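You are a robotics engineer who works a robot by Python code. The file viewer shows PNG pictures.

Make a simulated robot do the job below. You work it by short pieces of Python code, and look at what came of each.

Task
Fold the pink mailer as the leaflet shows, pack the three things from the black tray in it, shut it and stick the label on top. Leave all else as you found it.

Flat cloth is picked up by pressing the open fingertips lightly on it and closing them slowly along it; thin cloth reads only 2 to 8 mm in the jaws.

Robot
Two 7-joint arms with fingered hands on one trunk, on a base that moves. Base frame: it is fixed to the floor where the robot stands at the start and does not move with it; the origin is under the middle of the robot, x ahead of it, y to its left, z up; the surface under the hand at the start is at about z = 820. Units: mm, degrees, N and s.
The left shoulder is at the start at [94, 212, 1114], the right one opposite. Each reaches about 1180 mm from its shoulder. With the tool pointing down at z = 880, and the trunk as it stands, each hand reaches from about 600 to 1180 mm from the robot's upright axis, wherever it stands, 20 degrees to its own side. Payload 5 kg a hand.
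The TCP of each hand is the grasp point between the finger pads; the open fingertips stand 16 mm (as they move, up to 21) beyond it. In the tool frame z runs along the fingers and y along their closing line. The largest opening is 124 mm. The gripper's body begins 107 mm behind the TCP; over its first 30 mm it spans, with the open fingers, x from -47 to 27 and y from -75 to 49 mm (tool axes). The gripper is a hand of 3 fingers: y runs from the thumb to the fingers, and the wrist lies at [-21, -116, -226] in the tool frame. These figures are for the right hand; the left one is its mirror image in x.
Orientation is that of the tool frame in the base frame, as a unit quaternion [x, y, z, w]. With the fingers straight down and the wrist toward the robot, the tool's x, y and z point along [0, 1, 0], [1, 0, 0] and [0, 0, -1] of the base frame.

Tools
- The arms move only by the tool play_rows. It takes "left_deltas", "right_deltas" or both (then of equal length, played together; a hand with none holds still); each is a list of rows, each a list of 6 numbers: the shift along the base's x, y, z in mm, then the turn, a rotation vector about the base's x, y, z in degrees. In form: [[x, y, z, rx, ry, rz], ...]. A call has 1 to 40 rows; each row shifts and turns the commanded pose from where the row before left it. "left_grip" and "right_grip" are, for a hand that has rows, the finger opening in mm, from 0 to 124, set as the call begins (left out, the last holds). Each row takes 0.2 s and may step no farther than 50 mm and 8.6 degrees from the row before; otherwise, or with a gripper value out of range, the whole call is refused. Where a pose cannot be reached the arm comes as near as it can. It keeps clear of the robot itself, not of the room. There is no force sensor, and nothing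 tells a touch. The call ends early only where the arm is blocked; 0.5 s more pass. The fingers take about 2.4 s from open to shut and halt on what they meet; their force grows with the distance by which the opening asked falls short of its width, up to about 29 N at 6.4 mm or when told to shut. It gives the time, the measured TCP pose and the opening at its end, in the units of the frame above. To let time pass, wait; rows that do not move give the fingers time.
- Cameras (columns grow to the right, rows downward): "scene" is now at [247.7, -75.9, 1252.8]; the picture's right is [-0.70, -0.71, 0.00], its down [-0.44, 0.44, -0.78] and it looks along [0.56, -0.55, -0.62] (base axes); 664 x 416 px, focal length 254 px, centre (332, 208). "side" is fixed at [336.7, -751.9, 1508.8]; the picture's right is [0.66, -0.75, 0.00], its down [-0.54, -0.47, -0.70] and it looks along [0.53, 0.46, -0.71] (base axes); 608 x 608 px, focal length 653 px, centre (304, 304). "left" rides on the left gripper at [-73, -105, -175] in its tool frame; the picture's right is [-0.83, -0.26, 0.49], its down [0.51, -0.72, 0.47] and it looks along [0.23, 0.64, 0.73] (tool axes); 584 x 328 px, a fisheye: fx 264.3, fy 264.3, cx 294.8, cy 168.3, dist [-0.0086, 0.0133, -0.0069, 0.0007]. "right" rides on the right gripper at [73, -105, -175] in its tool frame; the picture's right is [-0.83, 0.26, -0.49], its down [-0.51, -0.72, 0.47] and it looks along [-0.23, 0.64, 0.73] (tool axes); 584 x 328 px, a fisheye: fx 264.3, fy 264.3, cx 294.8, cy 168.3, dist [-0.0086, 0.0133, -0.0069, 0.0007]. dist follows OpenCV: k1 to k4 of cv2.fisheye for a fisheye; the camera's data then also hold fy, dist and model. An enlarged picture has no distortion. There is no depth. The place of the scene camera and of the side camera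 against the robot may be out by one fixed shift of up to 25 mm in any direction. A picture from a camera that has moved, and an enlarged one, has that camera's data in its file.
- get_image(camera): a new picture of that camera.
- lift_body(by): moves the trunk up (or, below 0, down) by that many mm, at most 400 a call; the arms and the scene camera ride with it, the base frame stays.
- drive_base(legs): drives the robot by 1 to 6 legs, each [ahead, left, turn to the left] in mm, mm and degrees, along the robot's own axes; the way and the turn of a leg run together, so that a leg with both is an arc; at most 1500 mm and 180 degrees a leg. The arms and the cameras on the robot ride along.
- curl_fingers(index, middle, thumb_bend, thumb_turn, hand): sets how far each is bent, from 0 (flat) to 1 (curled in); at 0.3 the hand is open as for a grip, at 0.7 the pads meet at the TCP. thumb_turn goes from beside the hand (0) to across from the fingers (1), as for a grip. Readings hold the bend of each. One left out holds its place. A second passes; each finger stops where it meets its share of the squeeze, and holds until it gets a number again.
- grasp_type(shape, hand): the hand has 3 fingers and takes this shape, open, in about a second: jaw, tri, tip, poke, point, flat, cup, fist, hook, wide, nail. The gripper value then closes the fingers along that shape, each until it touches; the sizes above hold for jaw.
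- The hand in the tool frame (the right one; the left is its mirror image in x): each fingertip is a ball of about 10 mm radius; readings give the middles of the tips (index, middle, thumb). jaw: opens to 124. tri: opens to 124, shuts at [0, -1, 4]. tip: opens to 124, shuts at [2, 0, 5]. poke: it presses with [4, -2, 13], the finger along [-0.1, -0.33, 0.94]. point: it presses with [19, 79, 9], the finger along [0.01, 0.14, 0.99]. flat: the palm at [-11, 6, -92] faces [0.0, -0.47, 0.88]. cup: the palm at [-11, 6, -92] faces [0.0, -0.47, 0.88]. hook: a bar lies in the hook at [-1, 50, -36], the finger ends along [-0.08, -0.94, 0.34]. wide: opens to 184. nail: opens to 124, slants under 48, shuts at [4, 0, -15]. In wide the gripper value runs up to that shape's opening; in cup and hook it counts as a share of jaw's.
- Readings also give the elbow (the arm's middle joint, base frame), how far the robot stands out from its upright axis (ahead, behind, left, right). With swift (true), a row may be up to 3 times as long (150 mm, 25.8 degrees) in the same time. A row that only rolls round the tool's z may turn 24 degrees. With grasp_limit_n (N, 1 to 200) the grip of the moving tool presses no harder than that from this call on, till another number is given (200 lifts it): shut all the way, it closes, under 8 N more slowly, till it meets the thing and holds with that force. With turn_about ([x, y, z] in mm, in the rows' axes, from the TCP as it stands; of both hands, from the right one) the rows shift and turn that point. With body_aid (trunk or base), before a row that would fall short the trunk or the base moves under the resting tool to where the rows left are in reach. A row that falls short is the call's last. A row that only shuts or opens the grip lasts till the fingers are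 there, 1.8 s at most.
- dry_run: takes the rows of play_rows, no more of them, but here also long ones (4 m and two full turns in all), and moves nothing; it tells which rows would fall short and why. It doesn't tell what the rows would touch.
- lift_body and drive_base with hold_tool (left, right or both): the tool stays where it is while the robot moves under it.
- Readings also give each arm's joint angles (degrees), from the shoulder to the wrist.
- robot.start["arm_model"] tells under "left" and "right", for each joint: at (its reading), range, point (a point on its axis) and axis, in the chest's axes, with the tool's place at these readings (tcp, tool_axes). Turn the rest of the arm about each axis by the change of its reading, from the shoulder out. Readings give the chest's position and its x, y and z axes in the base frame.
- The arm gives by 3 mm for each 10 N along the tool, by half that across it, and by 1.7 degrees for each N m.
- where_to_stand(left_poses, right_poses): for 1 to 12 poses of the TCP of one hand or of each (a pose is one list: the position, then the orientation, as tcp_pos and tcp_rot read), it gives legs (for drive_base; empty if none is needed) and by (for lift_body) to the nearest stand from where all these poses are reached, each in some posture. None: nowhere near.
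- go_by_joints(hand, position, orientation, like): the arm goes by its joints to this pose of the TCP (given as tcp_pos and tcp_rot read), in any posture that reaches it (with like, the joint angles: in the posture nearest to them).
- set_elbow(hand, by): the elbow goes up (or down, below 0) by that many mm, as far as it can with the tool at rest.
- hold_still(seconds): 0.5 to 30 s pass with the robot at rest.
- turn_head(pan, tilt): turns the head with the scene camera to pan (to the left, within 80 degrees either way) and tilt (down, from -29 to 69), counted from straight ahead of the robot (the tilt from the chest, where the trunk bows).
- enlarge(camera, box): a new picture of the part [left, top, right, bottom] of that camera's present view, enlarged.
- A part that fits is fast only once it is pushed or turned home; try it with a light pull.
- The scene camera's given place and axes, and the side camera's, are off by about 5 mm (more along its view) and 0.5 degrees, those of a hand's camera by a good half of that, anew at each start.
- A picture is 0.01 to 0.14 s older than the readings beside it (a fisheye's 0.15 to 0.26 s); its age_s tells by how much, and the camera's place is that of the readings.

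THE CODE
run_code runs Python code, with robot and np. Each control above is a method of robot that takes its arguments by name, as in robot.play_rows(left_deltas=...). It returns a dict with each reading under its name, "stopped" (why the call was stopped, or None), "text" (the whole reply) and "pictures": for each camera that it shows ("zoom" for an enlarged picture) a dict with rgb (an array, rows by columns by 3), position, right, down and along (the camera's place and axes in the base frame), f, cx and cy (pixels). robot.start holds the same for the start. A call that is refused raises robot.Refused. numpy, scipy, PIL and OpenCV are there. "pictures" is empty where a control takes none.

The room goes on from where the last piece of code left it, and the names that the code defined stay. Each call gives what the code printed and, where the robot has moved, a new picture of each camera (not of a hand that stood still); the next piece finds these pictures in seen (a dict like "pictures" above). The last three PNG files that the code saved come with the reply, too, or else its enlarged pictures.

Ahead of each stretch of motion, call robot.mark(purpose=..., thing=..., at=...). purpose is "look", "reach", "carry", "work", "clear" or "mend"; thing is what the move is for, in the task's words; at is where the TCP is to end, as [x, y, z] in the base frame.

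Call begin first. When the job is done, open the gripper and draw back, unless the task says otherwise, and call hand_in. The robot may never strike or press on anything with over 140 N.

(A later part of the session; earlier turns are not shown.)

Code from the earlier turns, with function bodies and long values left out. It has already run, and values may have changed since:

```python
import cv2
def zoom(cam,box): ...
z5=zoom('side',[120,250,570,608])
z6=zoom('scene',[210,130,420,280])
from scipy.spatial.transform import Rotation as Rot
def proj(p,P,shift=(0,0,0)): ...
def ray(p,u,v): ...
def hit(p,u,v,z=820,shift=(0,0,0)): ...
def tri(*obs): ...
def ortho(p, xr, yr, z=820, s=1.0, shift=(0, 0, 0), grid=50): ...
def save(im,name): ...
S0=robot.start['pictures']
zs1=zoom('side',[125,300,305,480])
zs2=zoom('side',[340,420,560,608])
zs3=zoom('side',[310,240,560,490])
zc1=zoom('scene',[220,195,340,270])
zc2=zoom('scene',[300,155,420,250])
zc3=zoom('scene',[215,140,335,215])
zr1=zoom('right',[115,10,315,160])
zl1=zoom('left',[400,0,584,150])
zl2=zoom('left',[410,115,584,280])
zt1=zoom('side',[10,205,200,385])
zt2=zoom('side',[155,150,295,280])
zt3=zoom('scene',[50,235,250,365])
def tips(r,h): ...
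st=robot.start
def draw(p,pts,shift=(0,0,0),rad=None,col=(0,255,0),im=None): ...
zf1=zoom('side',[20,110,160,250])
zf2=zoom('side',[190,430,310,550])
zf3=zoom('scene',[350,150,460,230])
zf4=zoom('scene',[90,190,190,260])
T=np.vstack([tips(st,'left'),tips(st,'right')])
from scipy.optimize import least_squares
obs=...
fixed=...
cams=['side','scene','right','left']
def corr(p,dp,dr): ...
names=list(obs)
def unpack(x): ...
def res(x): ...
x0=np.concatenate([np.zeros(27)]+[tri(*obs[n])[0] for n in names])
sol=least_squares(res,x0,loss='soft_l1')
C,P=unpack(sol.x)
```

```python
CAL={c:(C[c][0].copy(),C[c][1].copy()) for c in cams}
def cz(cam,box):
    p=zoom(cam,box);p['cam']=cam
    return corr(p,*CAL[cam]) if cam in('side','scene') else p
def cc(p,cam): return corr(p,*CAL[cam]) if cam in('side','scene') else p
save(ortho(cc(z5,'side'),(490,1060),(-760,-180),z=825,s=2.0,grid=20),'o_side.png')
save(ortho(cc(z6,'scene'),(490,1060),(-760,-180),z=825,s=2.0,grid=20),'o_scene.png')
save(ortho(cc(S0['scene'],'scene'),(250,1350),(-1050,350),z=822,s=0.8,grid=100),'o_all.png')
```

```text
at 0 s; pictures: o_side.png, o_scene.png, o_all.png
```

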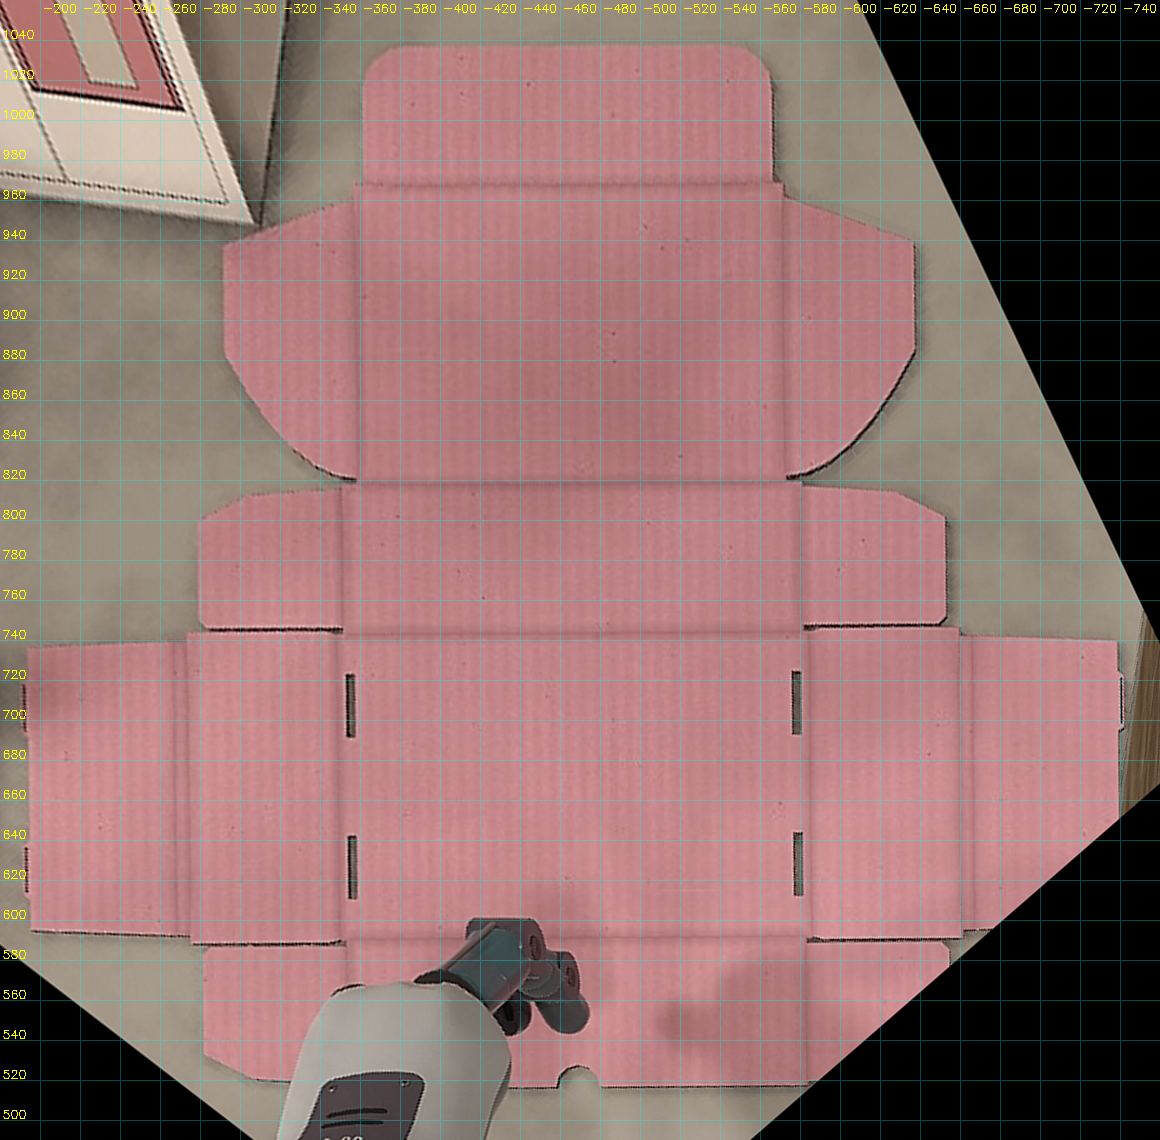

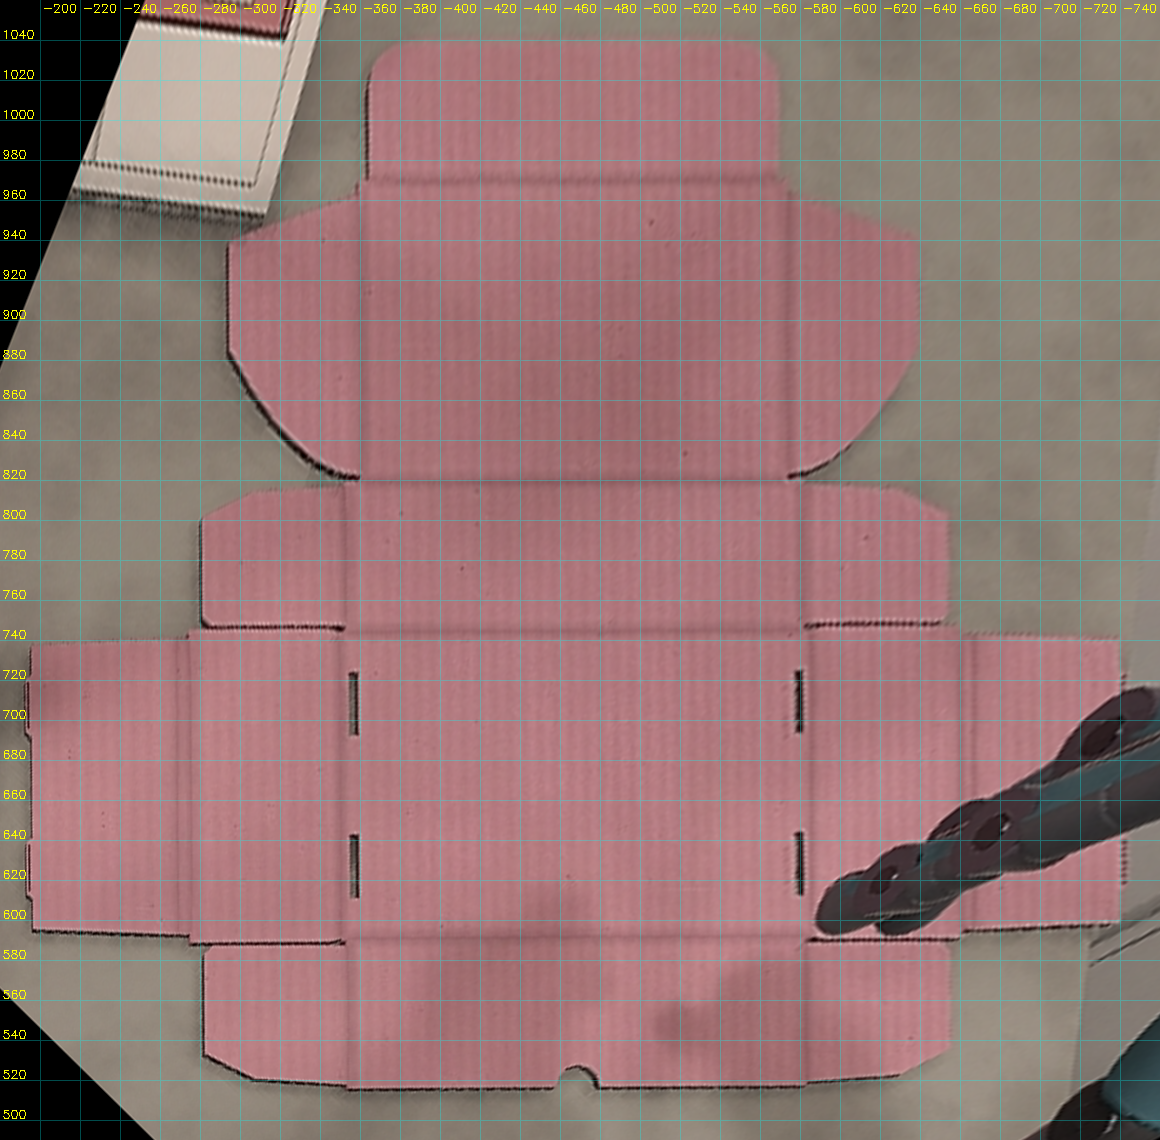

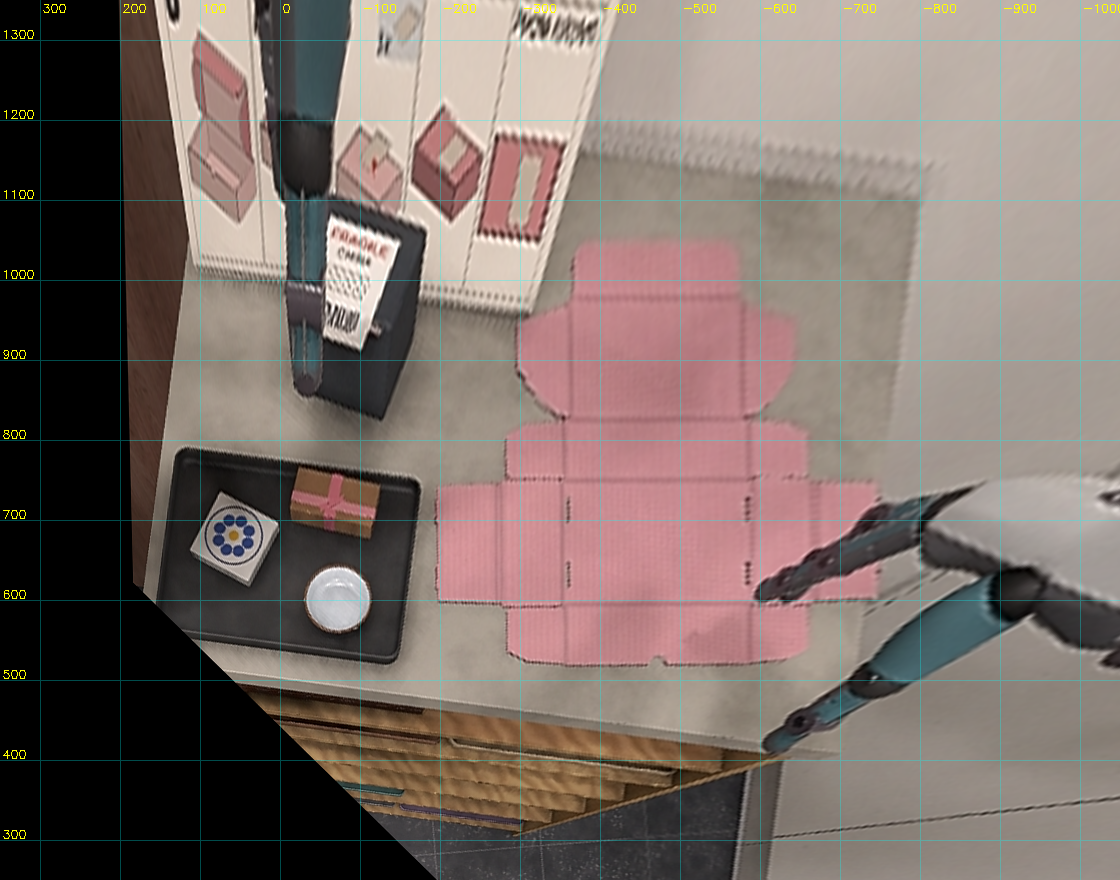

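```python
zh=cz('scene',[350,20,640,230])
def plane_view(p,O,e1,e2,r1,r2,s=2.0,grid=20):
    a=np.arange(r1[0],r1[1],1/s);b=np.arange(r2[0],r2[1],1/s)
    A,B=np.meshgrid(a,b);P=np.array(O)+A[...,None]*np.array(e1)+B[...,None]*np.array(e2)
    uv=proj(p,P).astype(np.float32);im=cv2.remap(p['rgb'],uv[...,0],uv[...,1],cv2.INTER_CUBIC).copy();ov=im.copy()
    for x in range(int(np.ceil(r1[0]/grid))*grid,int(r1[1]),grid):
        c=int((x-r1[0])*s);cv2.line(ov,(c,0),(c,im.shape[0]),(0,255,255),1)
        for q in(im,ov):cv2.putText(q,str(x),(c+1,10),0,0.35,(255,255,0),1)
    for y in range(int(np.ceil(r2[0]/grid))*grid,int(r2[1]),grid):
        c=int((y-r2[0])*s);cv2.line(ov,(0,c),(im.shape[1],c),(0,255,255),1)
        for q in(im,ov):cv2.putText(q,str(y),(1,c-1),0,0.35,(255,255,0),1)
    return cv2.addWeighted(im,0.75,ov,0.25,0)
O=np.array(st['right_tcp_pos'])+[0,9,0]
save(plane_view(zh,O,[1,0,0],[0,0,-1],(-200,120),(-280,40),s=2.5),'a.png')
zh2=cz('scene',[410,180,455,225]);zh3=cz('scene',[360,150,405,195])
save(np.hstack([plane_view(zh2,O-[0,9,0],[1,0,0],[0,0,-1],(-100,-40),(-45,25),s=8,grid=10),plane_view(zh3,O,[1,0,0],[0,0,-1],(40,100),(-45,25),s=8,grid=10)]),'b.png')
save(ortho(cc(S0['scene'],'scene'),(-600,1200),(-1900,100),z=0,s=0.45,grid=200),'c.png')
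```

```text
at 0 s; pictures: a.png, b.png, c.png
```

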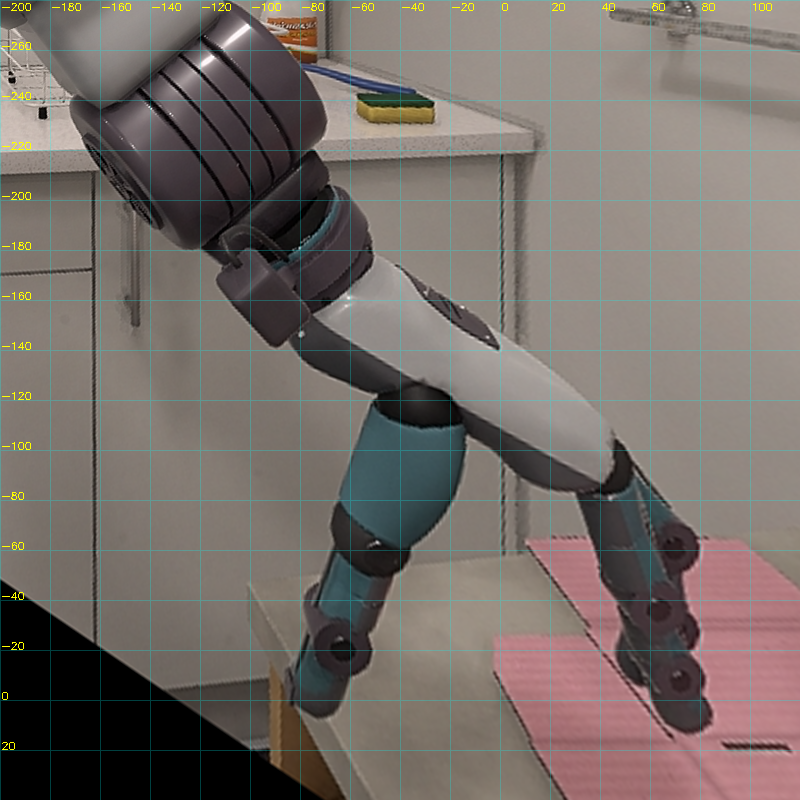

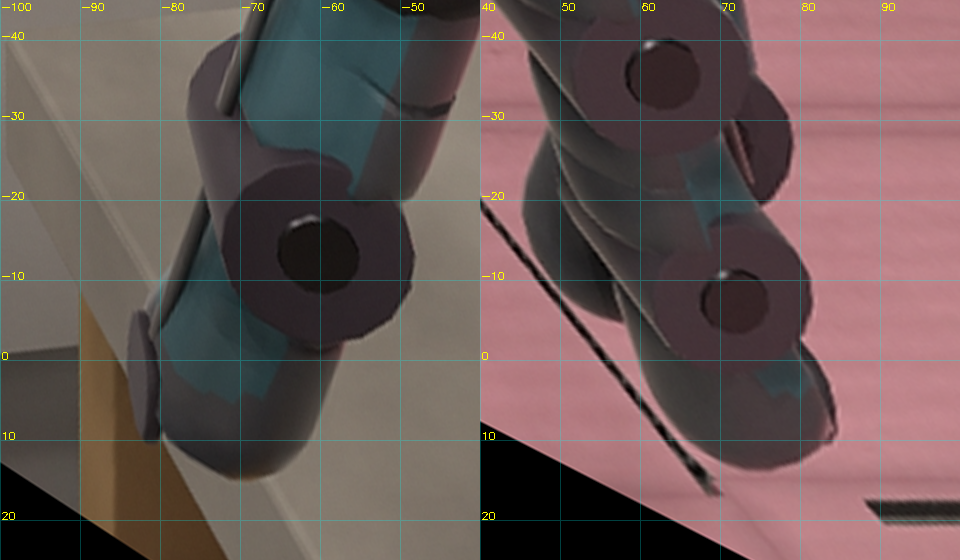

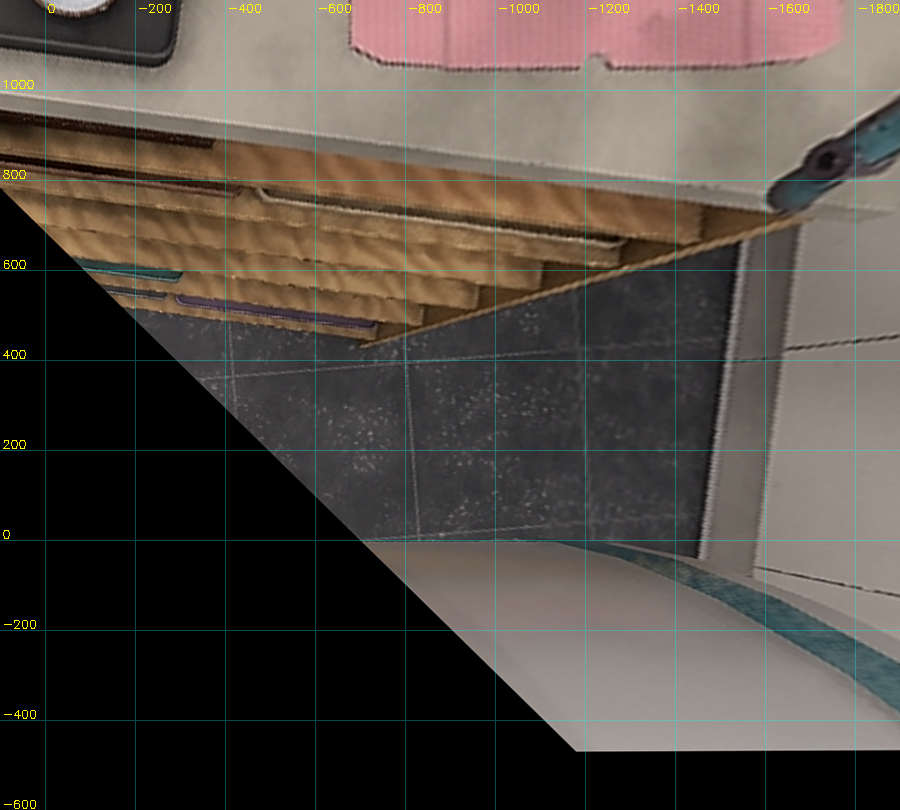

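```python
AM=st['arm_model']
def rotm(a,t):
    a=np.asarray(a,float);a=a/np.linalg.norm(a);K=np.array([[0,-a[2],a[1]],[a[2],0,-a[0]],[-a[1],a[0],0]]);return np.eye(3)+np.sin(t)*K+(1-np.cos(t))*K@K
def fk(h,q,cp,cR):
    m=AM[h];R=np.eye(3);t=np.zeros(3);pts=[];axs=[]
    for i in range(7):
        p=np.array(m['point'][i]);a=np.array(m['axis'][i]);pts.append(R@p+t);axs.append(R@a)
        Ri=rotm(a,np.radians(q[i]-m['at'][i]));t=R@(p-Ri@p)+t;R=R@Ri
    tcp=R@np.array(m['tcp'])+t;TR=R@np.array(m['tool_axes']).T
    return cp+cR@tcp,cR@TR,np.array([cp+cR@p for p in pts]),np.array([cR@a for a in axs])
def chest(r): return np.array(r['chest position']),np.array(r['chest axes']).T
cp0,cR0=chest(st)
for h in('left','right'):
    f=fk(h,st[h+'_joint angles'],cp0,cR0);print(f[0],f[2])
def ik(h,P,R,cp,cR,q0,it=60,center=0.0):
    q=np.array(q0,float);rg=np.array(AM[h]['range'])
    for k in range(it):
        p,Rc,pts,axs=fk(h,q,cp,cR)
        e=np.concatenate([(P-p)/300,Rot.from_matrix(R@Rc.T).as_rotvec()])
        J=np.vstack([np.cross(axs,p-pts).T/300,axs.T])
        Jp=J.T@np.linalg.inv(J@J.T+1e-3*np.eye(6));dq=Jp@e
        if center and k<it-10:
            s=(q-rg.mean(1))/((rg[:,1]-rg[:,0])/2);dq+=(np.eye(7)-np.linalg.pinv(J)@J)@(-center*s**5)
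        n=np.abs(dq).max()
        if n>0.3:dq*=0.3/n
        q=np.clip(q+np.degrees(dq),rg[:,0],rg[:,1])
        if not center and np.linalg.norm(e)<1e-4:break
    p,Rc,pts,_=fk(h,q,cp,cR)
    return q,np.linalg.norm(P-p)+np.degrees(np.linalg.norm(Rot.from_matrix(R@Rc.T).as_rotvec())),np.min(np.minimum(q-rg[:,0],rg[:,1]-q)),pts[3]
R0=np.array([[0,1,0],[1,0,0],[0,0,-1.]]).T
def ori(yaw=0,pitch=0,roll=0):
    # yaw: heading of tool y about z; pitch>0: tool z tilts toward the heading; roll>0: tool z tilts to the left of heading
    return Rot.from_euler('z',yaw,degrees=True).as_matrix()@Rot.from_euler('x',roll,degrees=True).as_matrix()@Rot.from_euler('y',-pitch,degrees=True).as_matrix()@R0
poses={'Rfront':('right',[545,-490,870],ori(0,45)),'Rfront_y20':('right',[545,-490,870],ori(20,40)),'Rside':('right',[667,-710,870],ori(90,45)),'Rside2':('right',[667,-585,850],ori(90,0)),
'Rdust':('right',[900,-610,870],ori(90,45)),'Rear':('right',[790,-620,870],ori(90,45)),'Rtuck':('right',[1030,-467,840],ori(0,0)),
'Lhold':('left',[667,-420,840],ori(-60,0)),'Lhold0':('left',[667,-420,840],ori(0,0)),'Lside':('left',[667,-230,870],ori(-90,45)),'Ltile':('left',[660,50,840],ori(-28,0)),'Ldish':('left',[590,-65,840],ori(0,0))}
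seeds=[[45,60,-45,100,46,-3,79],[60,40,-50,100,45,-60,60],[20,30,0,90,0,0,0],[45,100,-60,110,46,-3,79]]
for x0 in(0,-100,-200):
    print('x0',x0)
    for n,(h,P,R) in poses.items():
        best=max([ik(h,np.array(P,float),R,cp0+[x0,-467,0],cR0,s,center=0.3) for s in seeds],key=lambda t:t[2]-10*t[1])
        print('  ',n,np.round(best[0]),round(best[1],1),round(best[2]),best[3])
```

```text
[ 688.2  -49.6 1004.4] [[  93.2  127.  1114.6]
 [  93.2  210.8 1114.6]
 [ 222.   260.1 1074.8]
 [ 538.1  347.4  998.1]
 [ 573.5  226.2 1071.1]
 [ 572.4  -28.6 1230. ]
 [ 605.6  -28.6 1186. ]]
[ 449.6 -489.6  929.5] [[  93.2 -128.9 1114.6]
 [  93.2 -212.6 1114.6]
 [  71.2 -293.7 1230.9]
 [  47.2 -504.1 1492.8]
 [ 150.7 -526.2 1392.5]
 [ 333.7 -510.9 1154.9]
 [ 366.8 -510.9 1111.1]]
x0 0
   Rfront [ 38.  18. -47. 144. -44. -78.  39.] 53.7 0 [ 140.5 -802.5  653.3]
   Rfront_y20 [ 72.  50. -69. 144. -16. -76.  69.] 94.8 0 [  307.4 -1024.2   858.6]
   Rside [ 86.  67. -60.  95. -21.  65.  89.] 0.0 49 [  275.7 -1106.2   992.8]
   Rside2 [ 99.  50. -61. 108.  99. -73. -38.] 0.0 36 [  400.  -1024.7   984.6]
   Rdust [108.  35. -78.  51. -18.  75.  85.] 0.0 40 [ 488.8 -928.1 1005.6]
   Rear [103.  51. -76.  78. -19.  63.  88.] 0.0 52 [  403.6 -1026.8   999.2]
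   Rtuck [111.  12. -68.  57.  44. -70.  43.] 0.0 35 [ 557.9 -746.9 1015.9]
   Lhold [105.  48. -72. 118.  75. -62.   7.] 0.0 26 [ 420.2   78.1 1007.4]
   Lhold0 [115.  42. -86. 126.  46. -88.  84.] 0.0 18 [ 468.5   36.5 1054.1]
   Lside [ 94.  68. -70.  95. -17.  63.  85.] 0.0 49 [ 281.6  173.6 1014.9]
   Ltile [ 99.  89. -70. 106.  96. -49. -14.] 0.0 38 [ 137.7  221.4 1106.8]
   Ldish [ 61.  91. -35. 132.  57. -58.  52.] 0.0 12 [ 124.1  222.5 1119. ]
x0 -100
   Rfront [ 42.  11. -35. 139. -33. -70.  33.] 0.0 5 [  80.8 -750.1  648.2]
   Rfront_y20 [ 82.  49. -69. 140.  -8. -68.  71.] 0.0 4 [  250.2 -1018.6   892.8]
   Rside [100.  57. -73.  77. -18.  70.  86.] 0.0 45 [  262.6 -1060.6  1003.1]
   Rside2 [119.  45. -87.  91. -66.  64. 129.] 0.0 43 [ 355.2 -992.8 1082.6]
   Rdust [114.  14. -85.   7. -13.  94.  79.] 32.9 5 [ 459.1 -758.7 1031.8]
   Rear [108.  37. -78.  53. -18.  74.  86.] 0.0 41 [ 379.4 -942.1 1004.6]
   Rtuck [120.  -8. -66.   8.  53. -53.  20.] 19.7 6 [ 461.2 -577.5 1087.1]
   Lhold [107.  42. -72. 101.  80. -61.  -4.] 0.0 43 [ 357.5   37.5 1008.7]
   Lhold0 [112.  38. -81. 111.  46. -84.  73.] 0.0 31 [ 383.7   10.2 1032.9]
   Lside [100.  57. -73.  77. -19.  70.  86.] 0.0 45 [ 263.4  124.1 1002.7]
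   Ltile [ 80.  72. -39.  92.  87. -62. -16.] 0.0 52 [ 133.   191.5 1013.8]
   Ldish [ 82.  77. -48. 119.  58. -65.  43.] 0.0 25 [ 107.6  203.8 1040.7]
x0 -200
   Rfront [ 52.  13. -34. 127. -27. -67.  38.] 0.0 17 [  64.2 -765.2  674.6]
   Rfront_y20 [ 86.  46. -66. 128.  -2. -58.  69.] 0.0 16 [  179.4 -1000.2   901.4]
   Rside [106.  43. -75.  53. -19.  81.  85.] 0.0 34 [ 250. -981. 1005.]
   Rside2 [120.  35. -86.  70. -62.  69. 119.] 0.0 46 [ 305.2 -923.2 1082.1]
   Rdust [116.  10. -97.   2.  -0.  95.  79.] 127.5 0 [ 363.4 -730.9 1034.1]
   Rear [114.  15. -81.   8. -17.  95.  79.] 25.0 6 [ 357.4 -767.5 1031.2]
   Rtuck [113.  -8. -23.  19.   8. -59.  18.] 118.2 15 [ 361.8 -601.7 1047.6]
   Lhold [103.  32. -62.  83.  80. -68. -17.] 0.0 47 [293.8 -32.1 975. ]
   Lhold0 [110.  32. -75.  95.  46. -79.  62.] 0.0 36 [ 305.9  -33.4 1013.4]
   Lside [106.  43. -75.  53. -19.  80.  85.] 0.0 35 [ 250.2   44.9 1004.8]
   Ltile [ 92.  59. -45.  75.  84. -67. -23.] 0.0 48 [131.1 142.3 993. ]
   Ldish [ 94.  67. -58. 105.  58. -66.  37.] 0.0 39 [  89.5  171.7 1021.9]
at 0 s; pictures: none, as the robot has not moved
```

```python
last=st
def upd(r):
    global last
    last=r
    if r.get('stopped'): print('STOPPED:',r['stopped'])
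    return r
def pose(h,r=None):
    r=r or last;return np.array(r[h+'_tcp_pos'],float),Rot.from_quat(r[h+'_tcp_rot']).as_matrix()
def show(r=None):
    r=r or last
    for h in('left','right'):
        print(h,np.array(r[h+'_tcp_pos']),'grip',r[h+'_grip_width'],r[h+'_shape'],r[h+'_bend'],'q',np.round(r[h+'_joint angles']),'elb',np.round(r[h+'_elbow']),'\n   tips',tips(r,h).round(1).tolist())
    print('t',r['time_s'],'base',r['robot x, y, heading'],'chest',r['chest position'])
robot.mark(purpose='reach',thing='pink mailer',at=[578,-517,1004])
r=upd(robot.drive_base(legs=[[-110,-467,0]]))
print(r['text'])
r=upd(robot.turn_head(pan=0,tilt=38))
show()
```

```text
time_s: 4.5
left_tcp_pos: [577.1, -519.3, 1002.0]
left_tcp_rot: [0.707, 0.707, 0.0, -0.001]
left_grip_width: 123.5
left_shape: jaw
left_bend: [0.3, 0.3, 0.3, 0.97]
left_fingertips: [[-8.7, 71.1, 3.7], [15.6, 71.9, 5.2], [-0.3, -71.1, 2.2]]
left_joint angles: [107.6, 20.1, -55.8, 116.2, 45.0, -115.2, 69.6]
left_elbow: [426.1, -121.1, 996.8]
right_tcp_pos: [339.2, -959.4, 928.6]
right_tcp_rot: [0.707, 0.707, 0.002, 0.001]
right_grip_width: 123.9
right_shape: jaw
right_bend: [0.3, 0.3, 0.3, 0.97]
right_fingertips: [[9.1, 70.6, 4.1], [-16.2, 72.1, 5.1], [0.4, -71.7, 1.8]]
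right_joint angles: [45.5, 145.6, -45.6, 139.8, 46.3, -2.9, 79.1]
right_elbow: [-65.6, -975.1, 1490.7]
trunk travel left (down, up): [-304.0, 260.0]
robot x, y, heading: [-111.3, -467.3, -0.1]
stands out: [784.0, 293.0, 433.0, 608.0]
chest position: [-32.9, -469.6, 1123.7]
chest axes: [[0.8212, 0.0005, -0.5706], [-0.0001, 1.0, 0.0007], [0.5706, -0.0006, 0.8212]]
head pan, tilt: [-44.5, 38.4]
left [ 576.8 -518.5 1003.1] grip 123.5 jaw [0.3, 0.3, 0.3, 0.97] q [ 108.   20.  -56.  116.   45. -115.   70.] elb [ 425. -121.  998.] 
   tips [[647.9, -527.2, 999.4], [648.7, -502.9, 997.9], [505.7, -518.8, 1000.9]]
right [ 338.9 -958.9  930.7] grip 123.9 jaw [0.3, 0.3, 0.3, 0.97] q [ 46. 146. -46. 140.  46.  -3.  79.] elb [ -64. -974. 1494.] 
   tips [[409.5, -949.8, 926.9], [411.0, -975.1, 925.9], [267.2, -958.5, 928.6]]
t 6.1 base [-111.3, -467.1, -0.1] chest [-35.0, -469.1, 1124.1]
at 6 s; pictures: scene, right, left, side
```

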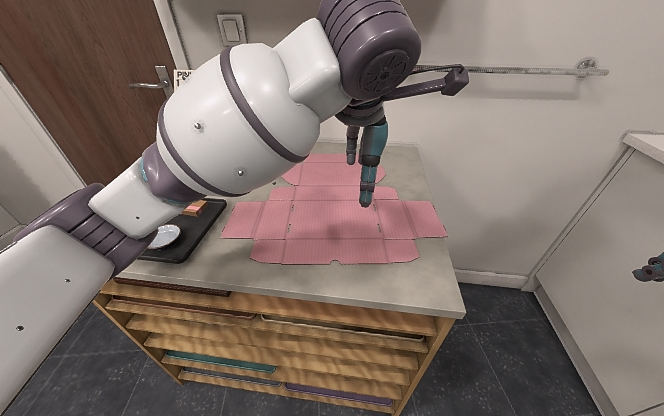

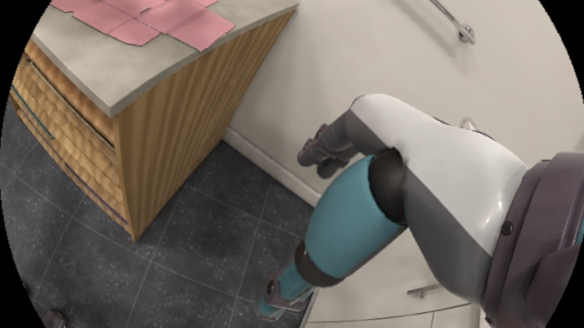

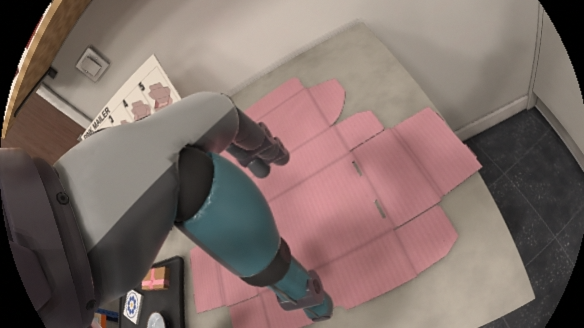

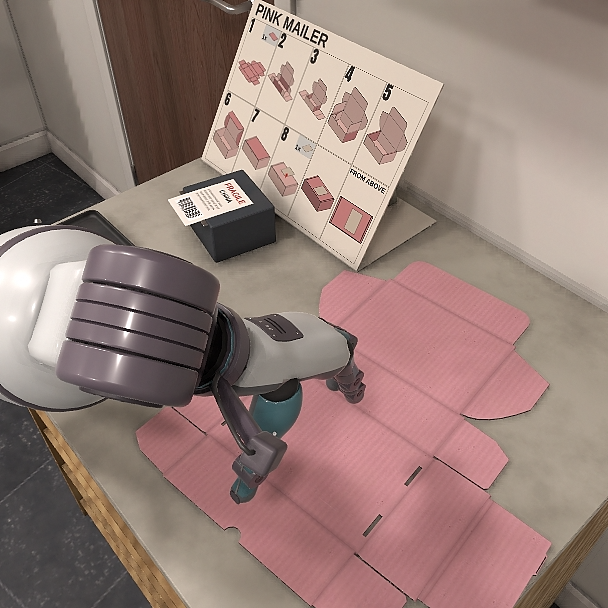

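```python
from scipy.spatial.transform import Slerp
CMD={h:pose(h) for h in('left','right')}
def sync(*hs):
    for h in hs or('left','right'): CMD[h]=pose(h)
def ang(Ra,Rb): return np.degrees(np.linalg.norm(Rot.from_matrix(Rb@Ra.T).as_rotvec()))
def cost(h,wps,v,w):
    L=[CMD[h]]+[(np.array(p,float),R) for p,R in wps]
    c=np.array([max(np.linalg.norm(b[0]-a[0])/v,ang(a[1],b[1])/w,1e-6) for a,b in zip(L,L[1:])]);return L,np.concatenate([[0],np.cumsum(c)])
def sample(L,c,n,ease=True):
    w=np.ones(n)
    if ease and n>=5: w[0]=w[-1]=0.45;w[1]=w[-2]=0.85
    s=np.cumsum(w)/w.sum()*c[-1];s=np.minimum(s,c[-1])
    Ps=np.array([l[0] for l in L]);sl=Slerp(c,Rot.from_matrix([l[1] for l in L]))
    return [(np.array([np.interp(t,c,Ps[:,k]) for k in range(3)]),sl(t).as_matrix()) for t in s]
def torows(h,seq):
    rows=[];p,R=CMD[h]
    for q,Q in seq:
        rows.append(np.concatenate([q-p,np.degrees(Rot.from_matrix(Q@R.T).as_rotvec())]).round(3).tolist());p,R=q,Q
    return rows
def plan(left=None,right=None,v=38,w=7.5,n=None,ease=True,pad=0):
    W={h:cost(h,x,v,w) for h,x in(('left',left),('right',right)) if x}
    if n is None:
        n=int(np.ceil(max(c[-1] for L,c in W.values())));n=max(n,1)
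        if ease and n>=3:n+=2
    S={h:sample(L,c,n,ease) for h,(L,c) in W.items()}
    return {h:s+[s[-1]]*pad for h,s in S.items()}
def play(S,dry=False,**kw):
    N=len(next(iter(S.values())))
    if dry:
        a={h+'_deltas':torows(h,s if N<=40 else s[1::2]+[s[-1]]) for h,s in S.items()}
        r=robot.dry_run(**a);print(r['text']);return r
    for i in range(0,N,40):
        a={h+'_deltas':torows(h,s[i:i+40]) for h,s in S.items()}
        r=upd(robot.play_rows(**a,**(kw if i==0 else {})))
        for h,s in S.items(): CMD[h]=s[i:i+40][-1]
        if r.get('stopped'):
            print(r['text']);sync(*S);break
    for h in S:
        p,R=pose(h);print(h,'at',p,'err',(p-CMD[h][0]).round(1),'rot err',round(ang(R,CMD[h][1]),1),'grip',last[h+'_grip_width'])
    return r
def go(left=None,right=None,v=38,w=7.5,n=None,ease=True,pad=0,dry=False,**kw):
    return play(plan(left,right,v,w,n,ease,pad),dry,**kw)
go(left=[([660,-355,880],ori(-90,0))],right=[([440,-700,930],ori(0,10)),([515,-520,870],ori(0,12))],dry=True)
go(right=[([440,-700,930],ori(0,10)),([515,-520,870],ori(0,12)),([512,-520,815],ori(0,12))],dry=True)
```

```text
right hand would fall short: row 3, 4, 5, 6, 7, 8, 9, 10, 11, 12, 13, 14 (row 3: joint 4 at its end (1 is at the shoulder); short by 25.0 mm and 1.0 degrees; another posture of the arm reaches the last pose; with body_aid the robot looks for a place from which the rows are in reach)
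left fingertips at the last pose, as now bent (base frame): [[652.0, -427.0, 876.0], [677.0, -428.0, 875.0], [660.0, -284.0, 878.0]]
right fingertips at the last pose, as now bent (base frame): [[585.0, -510.0, 879.0], [587.0, -535.0, 878.0], [445.0, -519.0, 852.0]]
right hand would fall short: row 3, 4, 5, 6, 7, 8, 9, 10, 11, 12, 13, 14, 15 (row 3: joint 4 at its end (1 is at the shoulder); short by 22.0 mm and 1.0 degrees; another posture of the arm reaches the last pose; with body_aid the robot looks for a place from which the rows are in reach)
right fingertips at the last pose, as now bent (base frame): [[582.0, -510.0, 824.0], [584.0, -535.0, 823.0], [442.0, -519.0, 797.0]]
at 6 s; pictures: scene, side
```

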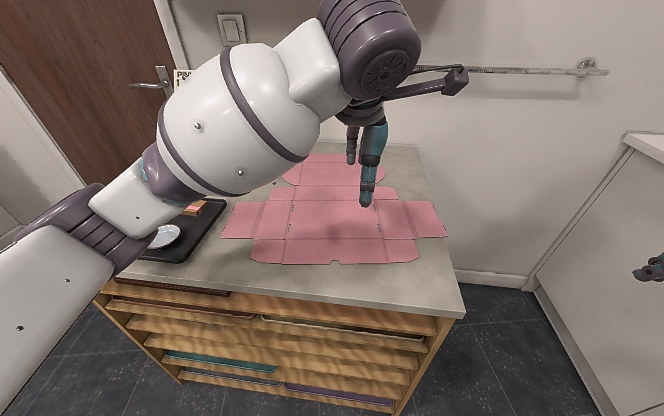

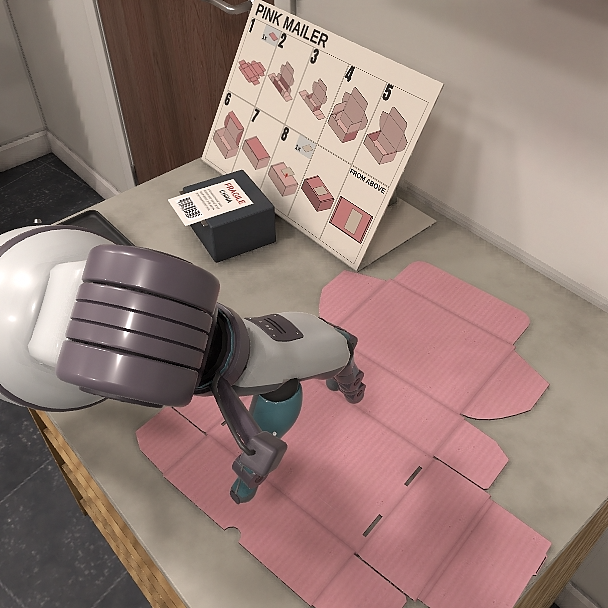

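```python
go(right=[([500,-800,930],ori(0,5)),([520,-520,870],ori(0,12)),([520,-520,815],ori(0,12))],dry=True)
cp,cR=chest(last)
for s in seeds+[last['right_joint angles'],[90,45,-70,130,-10,-70,70],[100,45,-70,120,45,-70,70]]:
    print([ (np.round(q).tolist(),round(e,1),round(m),el.round().tolist()) for q,e,m,el in [ik('right',np.array([520,-520,815.]),ori(0,12),cp,cR,s,center=c) for c in(0,0.3)]])
def simq(h,seq,q0=None,center=0.0):
    q=np.array(q0 if q0 is not None else last[h+'_joint angles']);cp,cR=chest(last);out=[]
    for p,R in seq:
        q,e,m,el=ik(h,p,R,cp,cR,q,it=25,center=center);out.append((q,e,m,el))
    return out
S=plan(right=[([500,-800,930],ori(0,5)),([520,-520,870],ori(0,12)),([520,-520,815],ori(0,12))])
for q,e,m,el in simq('right',S['right'])[::3]: print(q,e,el)
```

```text
every row is in reach
right fingertips at the last pose, as now bent (base frame): [[590.0, -510.0, 824.0], [591.0, -535.0, 823.0], [449.0, -519.0, 797.0]]
[([71.0, 31.0, -48.0, 136.0, 10.0, -103.0, 57.0], np.float64(0.0), 8, [250.0, -906.0, 786.0]), ([94.0, 42.0, -73.0, 136.0, 21.0, -97.0, 79.0], np.float64(0.0), 8, [312.0, -973.0, 925.0])]
[([79.0, 36.0, -57.0, 136.0, 15.0, -101.0, 66.0], np.float64(0.0), 8, [275.0, -939.0, 835.0]), ([100.0, 43.0, -80.0, 136.0, 23.0, -95.0, 84.0], np.float64(0.0), 8, [324.0, -980.0, 961.0])]
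[([47.0, -3.0, -20.0, 136.0, -15.0, -101.0, 12.0], np.float64(0.0), 8, [118.0, -641.0, 654.0]), ([51.0, 6.0, -26.0, 136.0, -9.0, -103.0, 23.0], np.float64(0.0), 8, [147.0, -715.0, 664.0])]
[([93.0, 41.0, -72.0, 136.0, 21.0, -97.0, 78.0], np.float64(0.0), 8, [310.0, -972.0, 920.0]), ([104.0, 43.0, -83.0, 136.0, 24.0, -94.0, 87.0], np.float64(0.0), 8, [331.0, -982.0, 982.0])]
[([-34.0, 147.0, 51.0, 136.0, 33.0, -75.0, 119.0], np.float64(0.1), 0, [377.0, -918.0, 1244.0]), ([-42.0, 142.0, 61.0, 136.0, 32.0, -80.0, 111.0], np.float64(0.0), 5, [373.0, -950.0, 1183.0])]
[([87.0, 40.0, -66.0, 136.0, 19.0, -99.0, 74.0], np.float64(0.0), 8, [298.0, -962.0, 888.0]), ([103.0, 43.0, -83.0, 136.0, 24.0, -94.0, 86.0], np.float64(0.0), 8, [330.0, -982.0, 978.0])]
[([99.0, 43.0, -79.0, 136.0, 23.0, -95.0, 83.0], np.float64(0.0), 8, [323.0, -979.0, 956.0]), ([105.0, 43.0, -85.0, 136.0, 25.0, -93.0, 88.0], np.float64(0.0), 8, [333.0, -983.0, 990.0])]
[ 45.  144.8 -42.9 140.   47.   -4.9  79.9] 3.012573524792104e-06 [ -59.6 -976.7 1488.1]
[ 37.5 136.6 -23.9 139.9  49.7 -19.7  85.4] 6.581671516557266e-05 [   -1.9 -1019.9  1451.6]
[ 21.2 132.8  -0.8 136.6  49.8 -31.8  92.7] 4.2849155020326283e-05 [   92.4 -1032.3  1419.7]
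[  3.8 135.4  19.7 140.2  42.1 -47.  108.7] 2.53285583169735e-05 [  190.1 -1008.   1394.7]
[-10.1 147.   34.5 139.4  39.9 -58.8 122.3] 0.017206121200869444 [ 293.2 -924.3 1384.1]
[-31.2 147.   51.  136.1  35.5 -74.7 118.9] 0.45963398608477035 [ 371.  -917.9 1261.6]
at 6 s; pictures: scene, side
```

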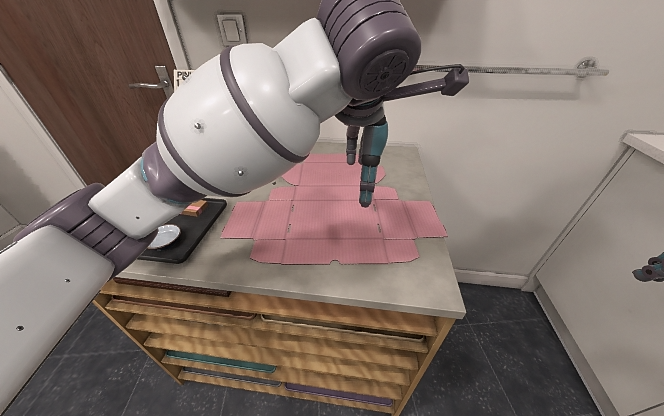

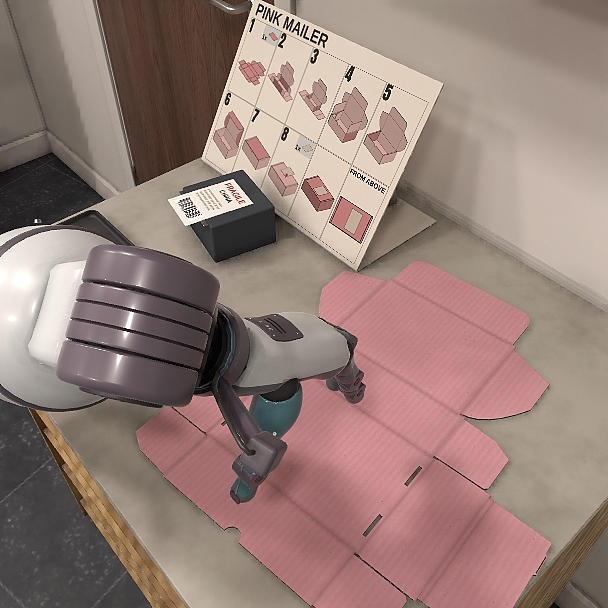

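```python
qa=np.array(last['right_joint angles']);qb=ik('right',np.array([520,-520,885.]),ori(0,12),cp,cR,[103,43,-83,136,24,-94,86])[0];print(qb)
for t in np.linspace(0,1,9):
    f=fk('right',qa+(qb-qa)*t,cp,cR);print(f[0],f[2][3],f[2][5])
robot.mark(purpose='reach',thing='pink mailer',at=[665,-355,850])
go(left=[([665,-355,850],ori(-90,0))],left_grip=50)
show()
```

```text
[108.4  42.6 -77.7 137.1  32.9 -98.1  84.5]
[ 337.8 -957.8  927.6] [ -64.6 -972.3 1490.9] [ 221.9 -979.1 1153. ]
[ 351.8 -963.2  887.6] [  -93.5 -1050.8  1408.7] [ 223.  -983.9 1106. ]
[ 375.6 -944.   846. ] [  -94.3 -1110.1  1312.9] [ 240.6 -967.6 1060.3]
[ 408.  -901.2  811.8] [  -65.  -1147.2  1215. ] [ 271.  -930.5 1024.1]
[ 444.6 -839.1  792. ] [   -7.7 -1160.2  1126.1] [ 307.8 -874.4 1003.6]
[ 479.3 -763.5  790.4] [   71.6 -1148.6  1056.4] [ 342.9 -802.7 1001.5]
[ 506.2 -681.   807.4] [  164.  -1113.   1012.7] [ 367.6 -719.6 1017.2]
[ 520.7 -598.1  840.4] [  258.5 -1055.5   998.7] [ 374.8 -630.6 1046.3]
[ 520. -520.  885.] [ 344.1 -978.9 1013.7] [ 359.8 -541.3 1081.5]
left at [ 665.6 -354.9  851. ] err [0.6 0.1 1. ] rot err 0.5 grip 49.2
left [ 665.6 -354.9  851. ] grip 49.2 jaw [0.54, 0.54, 0.55, 1.0] q [ 98.  38. -53.  89.  95. -82. -47.] elb [345.  15. 954.] 
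   tips [[657.6, -388.8, 847.0], [680.9, -390.2, 846.4], [665.8, -318.2, 846.8]]
right [ 338.8 -958.9  930.8] grip 123.9 jaw [0.3, 0.3, 0.3, 0.97] q [ 46. 146. -46. 140.  46.  -3.  79.] elb [ -64. -968. 1490.] 
   tips [[409.4, -949.8, 927.0], [410.9, -975.1, 926.0], [267.1, -958.5, 928.7]]
t 9.3 base [-111.3, -467.1, -0.1] chest [-34.1, -470.1, 1123.8]
at 9 s; pictures: scene, left, side
```

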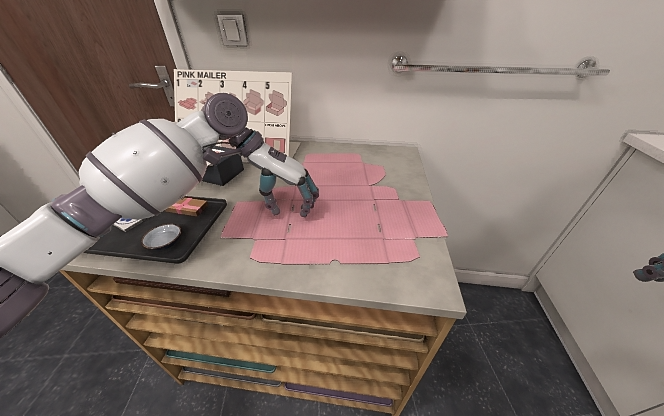

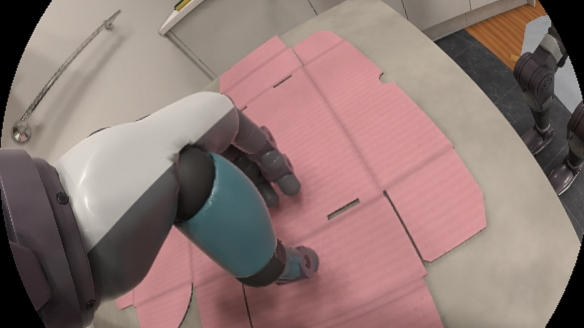

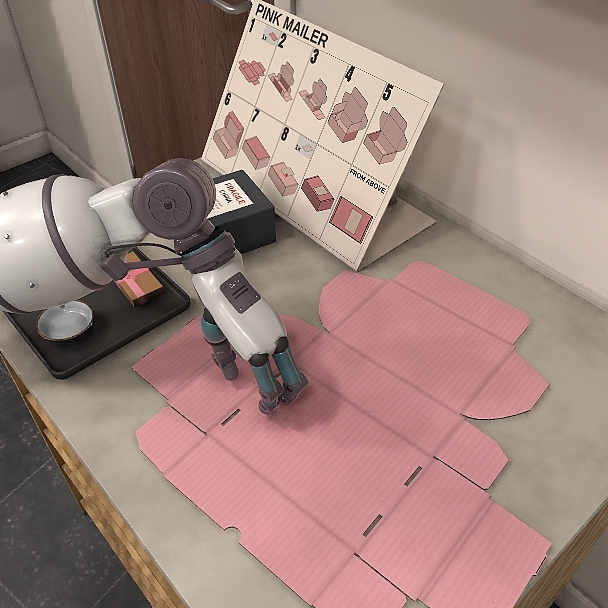

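```python
def quat(R): return Rot.from_matrix(R).as_quat().round(5).tolist()
robot.mark(purpose='reach',thing='pink mailer front wall',at=[520,-530,950])
r=upd(robot.grasp_type(shape='nail',hand='right'));print(r['right_fingertips'],r['right_bend'])
qb=ik('right',np.array([520,-540,950.]),ori(0,10),cp,cR,[103,43,-83,136,24,-94,86])[0];print(qb)
r=upd(robot.go_by_joints(hand='right',position=[520,-540,950],orientation=quat(ori(0,10)),like=qb.round(1).tolist()))
sync('right');show()
```

```text
[[2.1, 70.0, 3.7], [-13.4, -3.6, -55.5], [0.4, -71.7, 1.8]] [0.31, 0.92, 0.3, 0.97]
[113.7  44.6 -71.9 137.   44.2 -99.7  81.5]
left [ 665.6 -355.6  850.6] grip 49.2 jaw [0.54, 0.54, 0.55, 1.0] q [ 98.  38. -54.  89.  95. -82. -47.] elb [345.  15. 954.] 
   tips [[657.6, -389.5, 846.5], [680.9, -390.8, 845.9], [665.7, -318.9, 846.5]]
right [ 520.  -539.6  950. ] grip 115.9 nail [0.31, 0.93, 0.3, 0.97] q [ 110.   44.  -68.  137.   43. -102.   80.] elb [ 343. -986. 1034.] 
   tips [[589.9, -538.3, 960.4], [506.4, -552.6, 1005.7], [449.7, -539.1, 935.8]]
t 16.7 base [-111.3, -467.1, -0.1] chest [-34.8, -470.2, 1126.2]
at 17 s; pictures: scene, right, side
```

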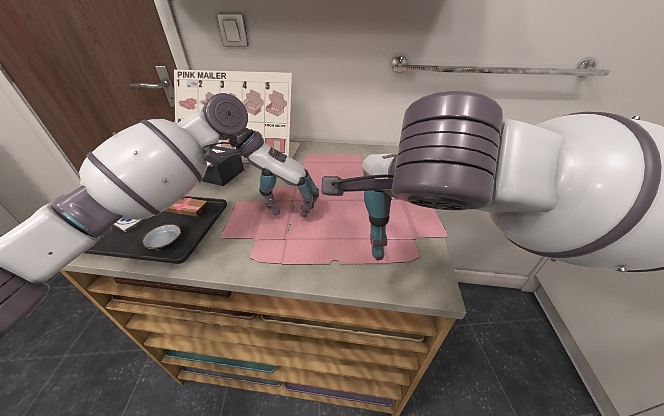

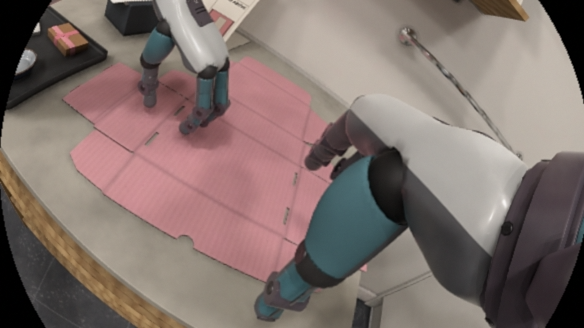

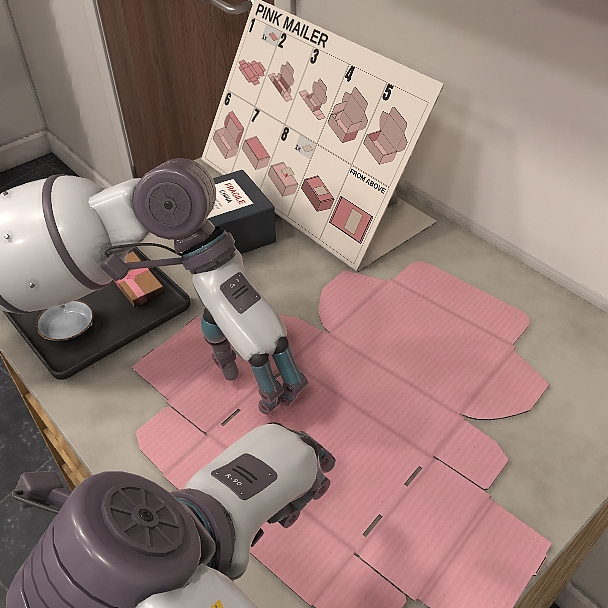

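```python
robot.mark(purpose='reach',thing='pink mailer front wall',at=[512,-505,835])
go(left=[([665,-355,843],ori(-90,0)),([665,-355,837],ori(-90,0))],right=[([512,-505,835],ori(0,12))],v=16,right_grip=36,pad=2)
show();print(last['right_fingertips'],last['left_fingertips'])
za=cz('right',[230,140,380,290])
zb=cz('side',[215,470,335,590])
```

```text
left at [ 665.6 -355.4  839.1] err [ 0.6 -0.4  2.1] rot err 0.3 grip 49.8
right at [ 512.1 -505.5  834.9] err [ 0.1 -0.5 -0.1] rot err 0.5 grip 36.7
left [ 665.6 -355.4  839.1] grip 49.8 jaw [0.54, 0.54, 0.54, 1.0] q [ 97.  38. -54.  89.  95. -81. -47.] elb [340.  16. 949.] 
   tips [[657.6, -389.3, 834.9], [680.9, -390.6, 834.3], [665.7, -318.7, 835.0]]
right [ 512.1 -505.5  834.9] grip 36.7 nail [0.7, 0.93, 0.5, 1.0] q [102.  40. -79. 136.  25. -99.  85.] elb [ 344. -962.  969.] 
   tips [[535.8, -500.8, 855.6], [496.8, -517.9, 890.3], [480.2, -502.9, 844.7]]
t 19.6 base [-111.3, -467.1, -0.1] chest [-34.4, -470.0, 1125.2]
[[4.6, 27.4, -15.5], [-12.8, -3.7, -57.3], [2.5, -29.2, -16.1]] [[-8.0, 33.9, 4.2], [15.3, 35.2, 4.9], [0.1, -36.7, 4.0]]
at 20 s; pictures: scene, right, left, side, 042_zoom.png, 043_zoom.png
```

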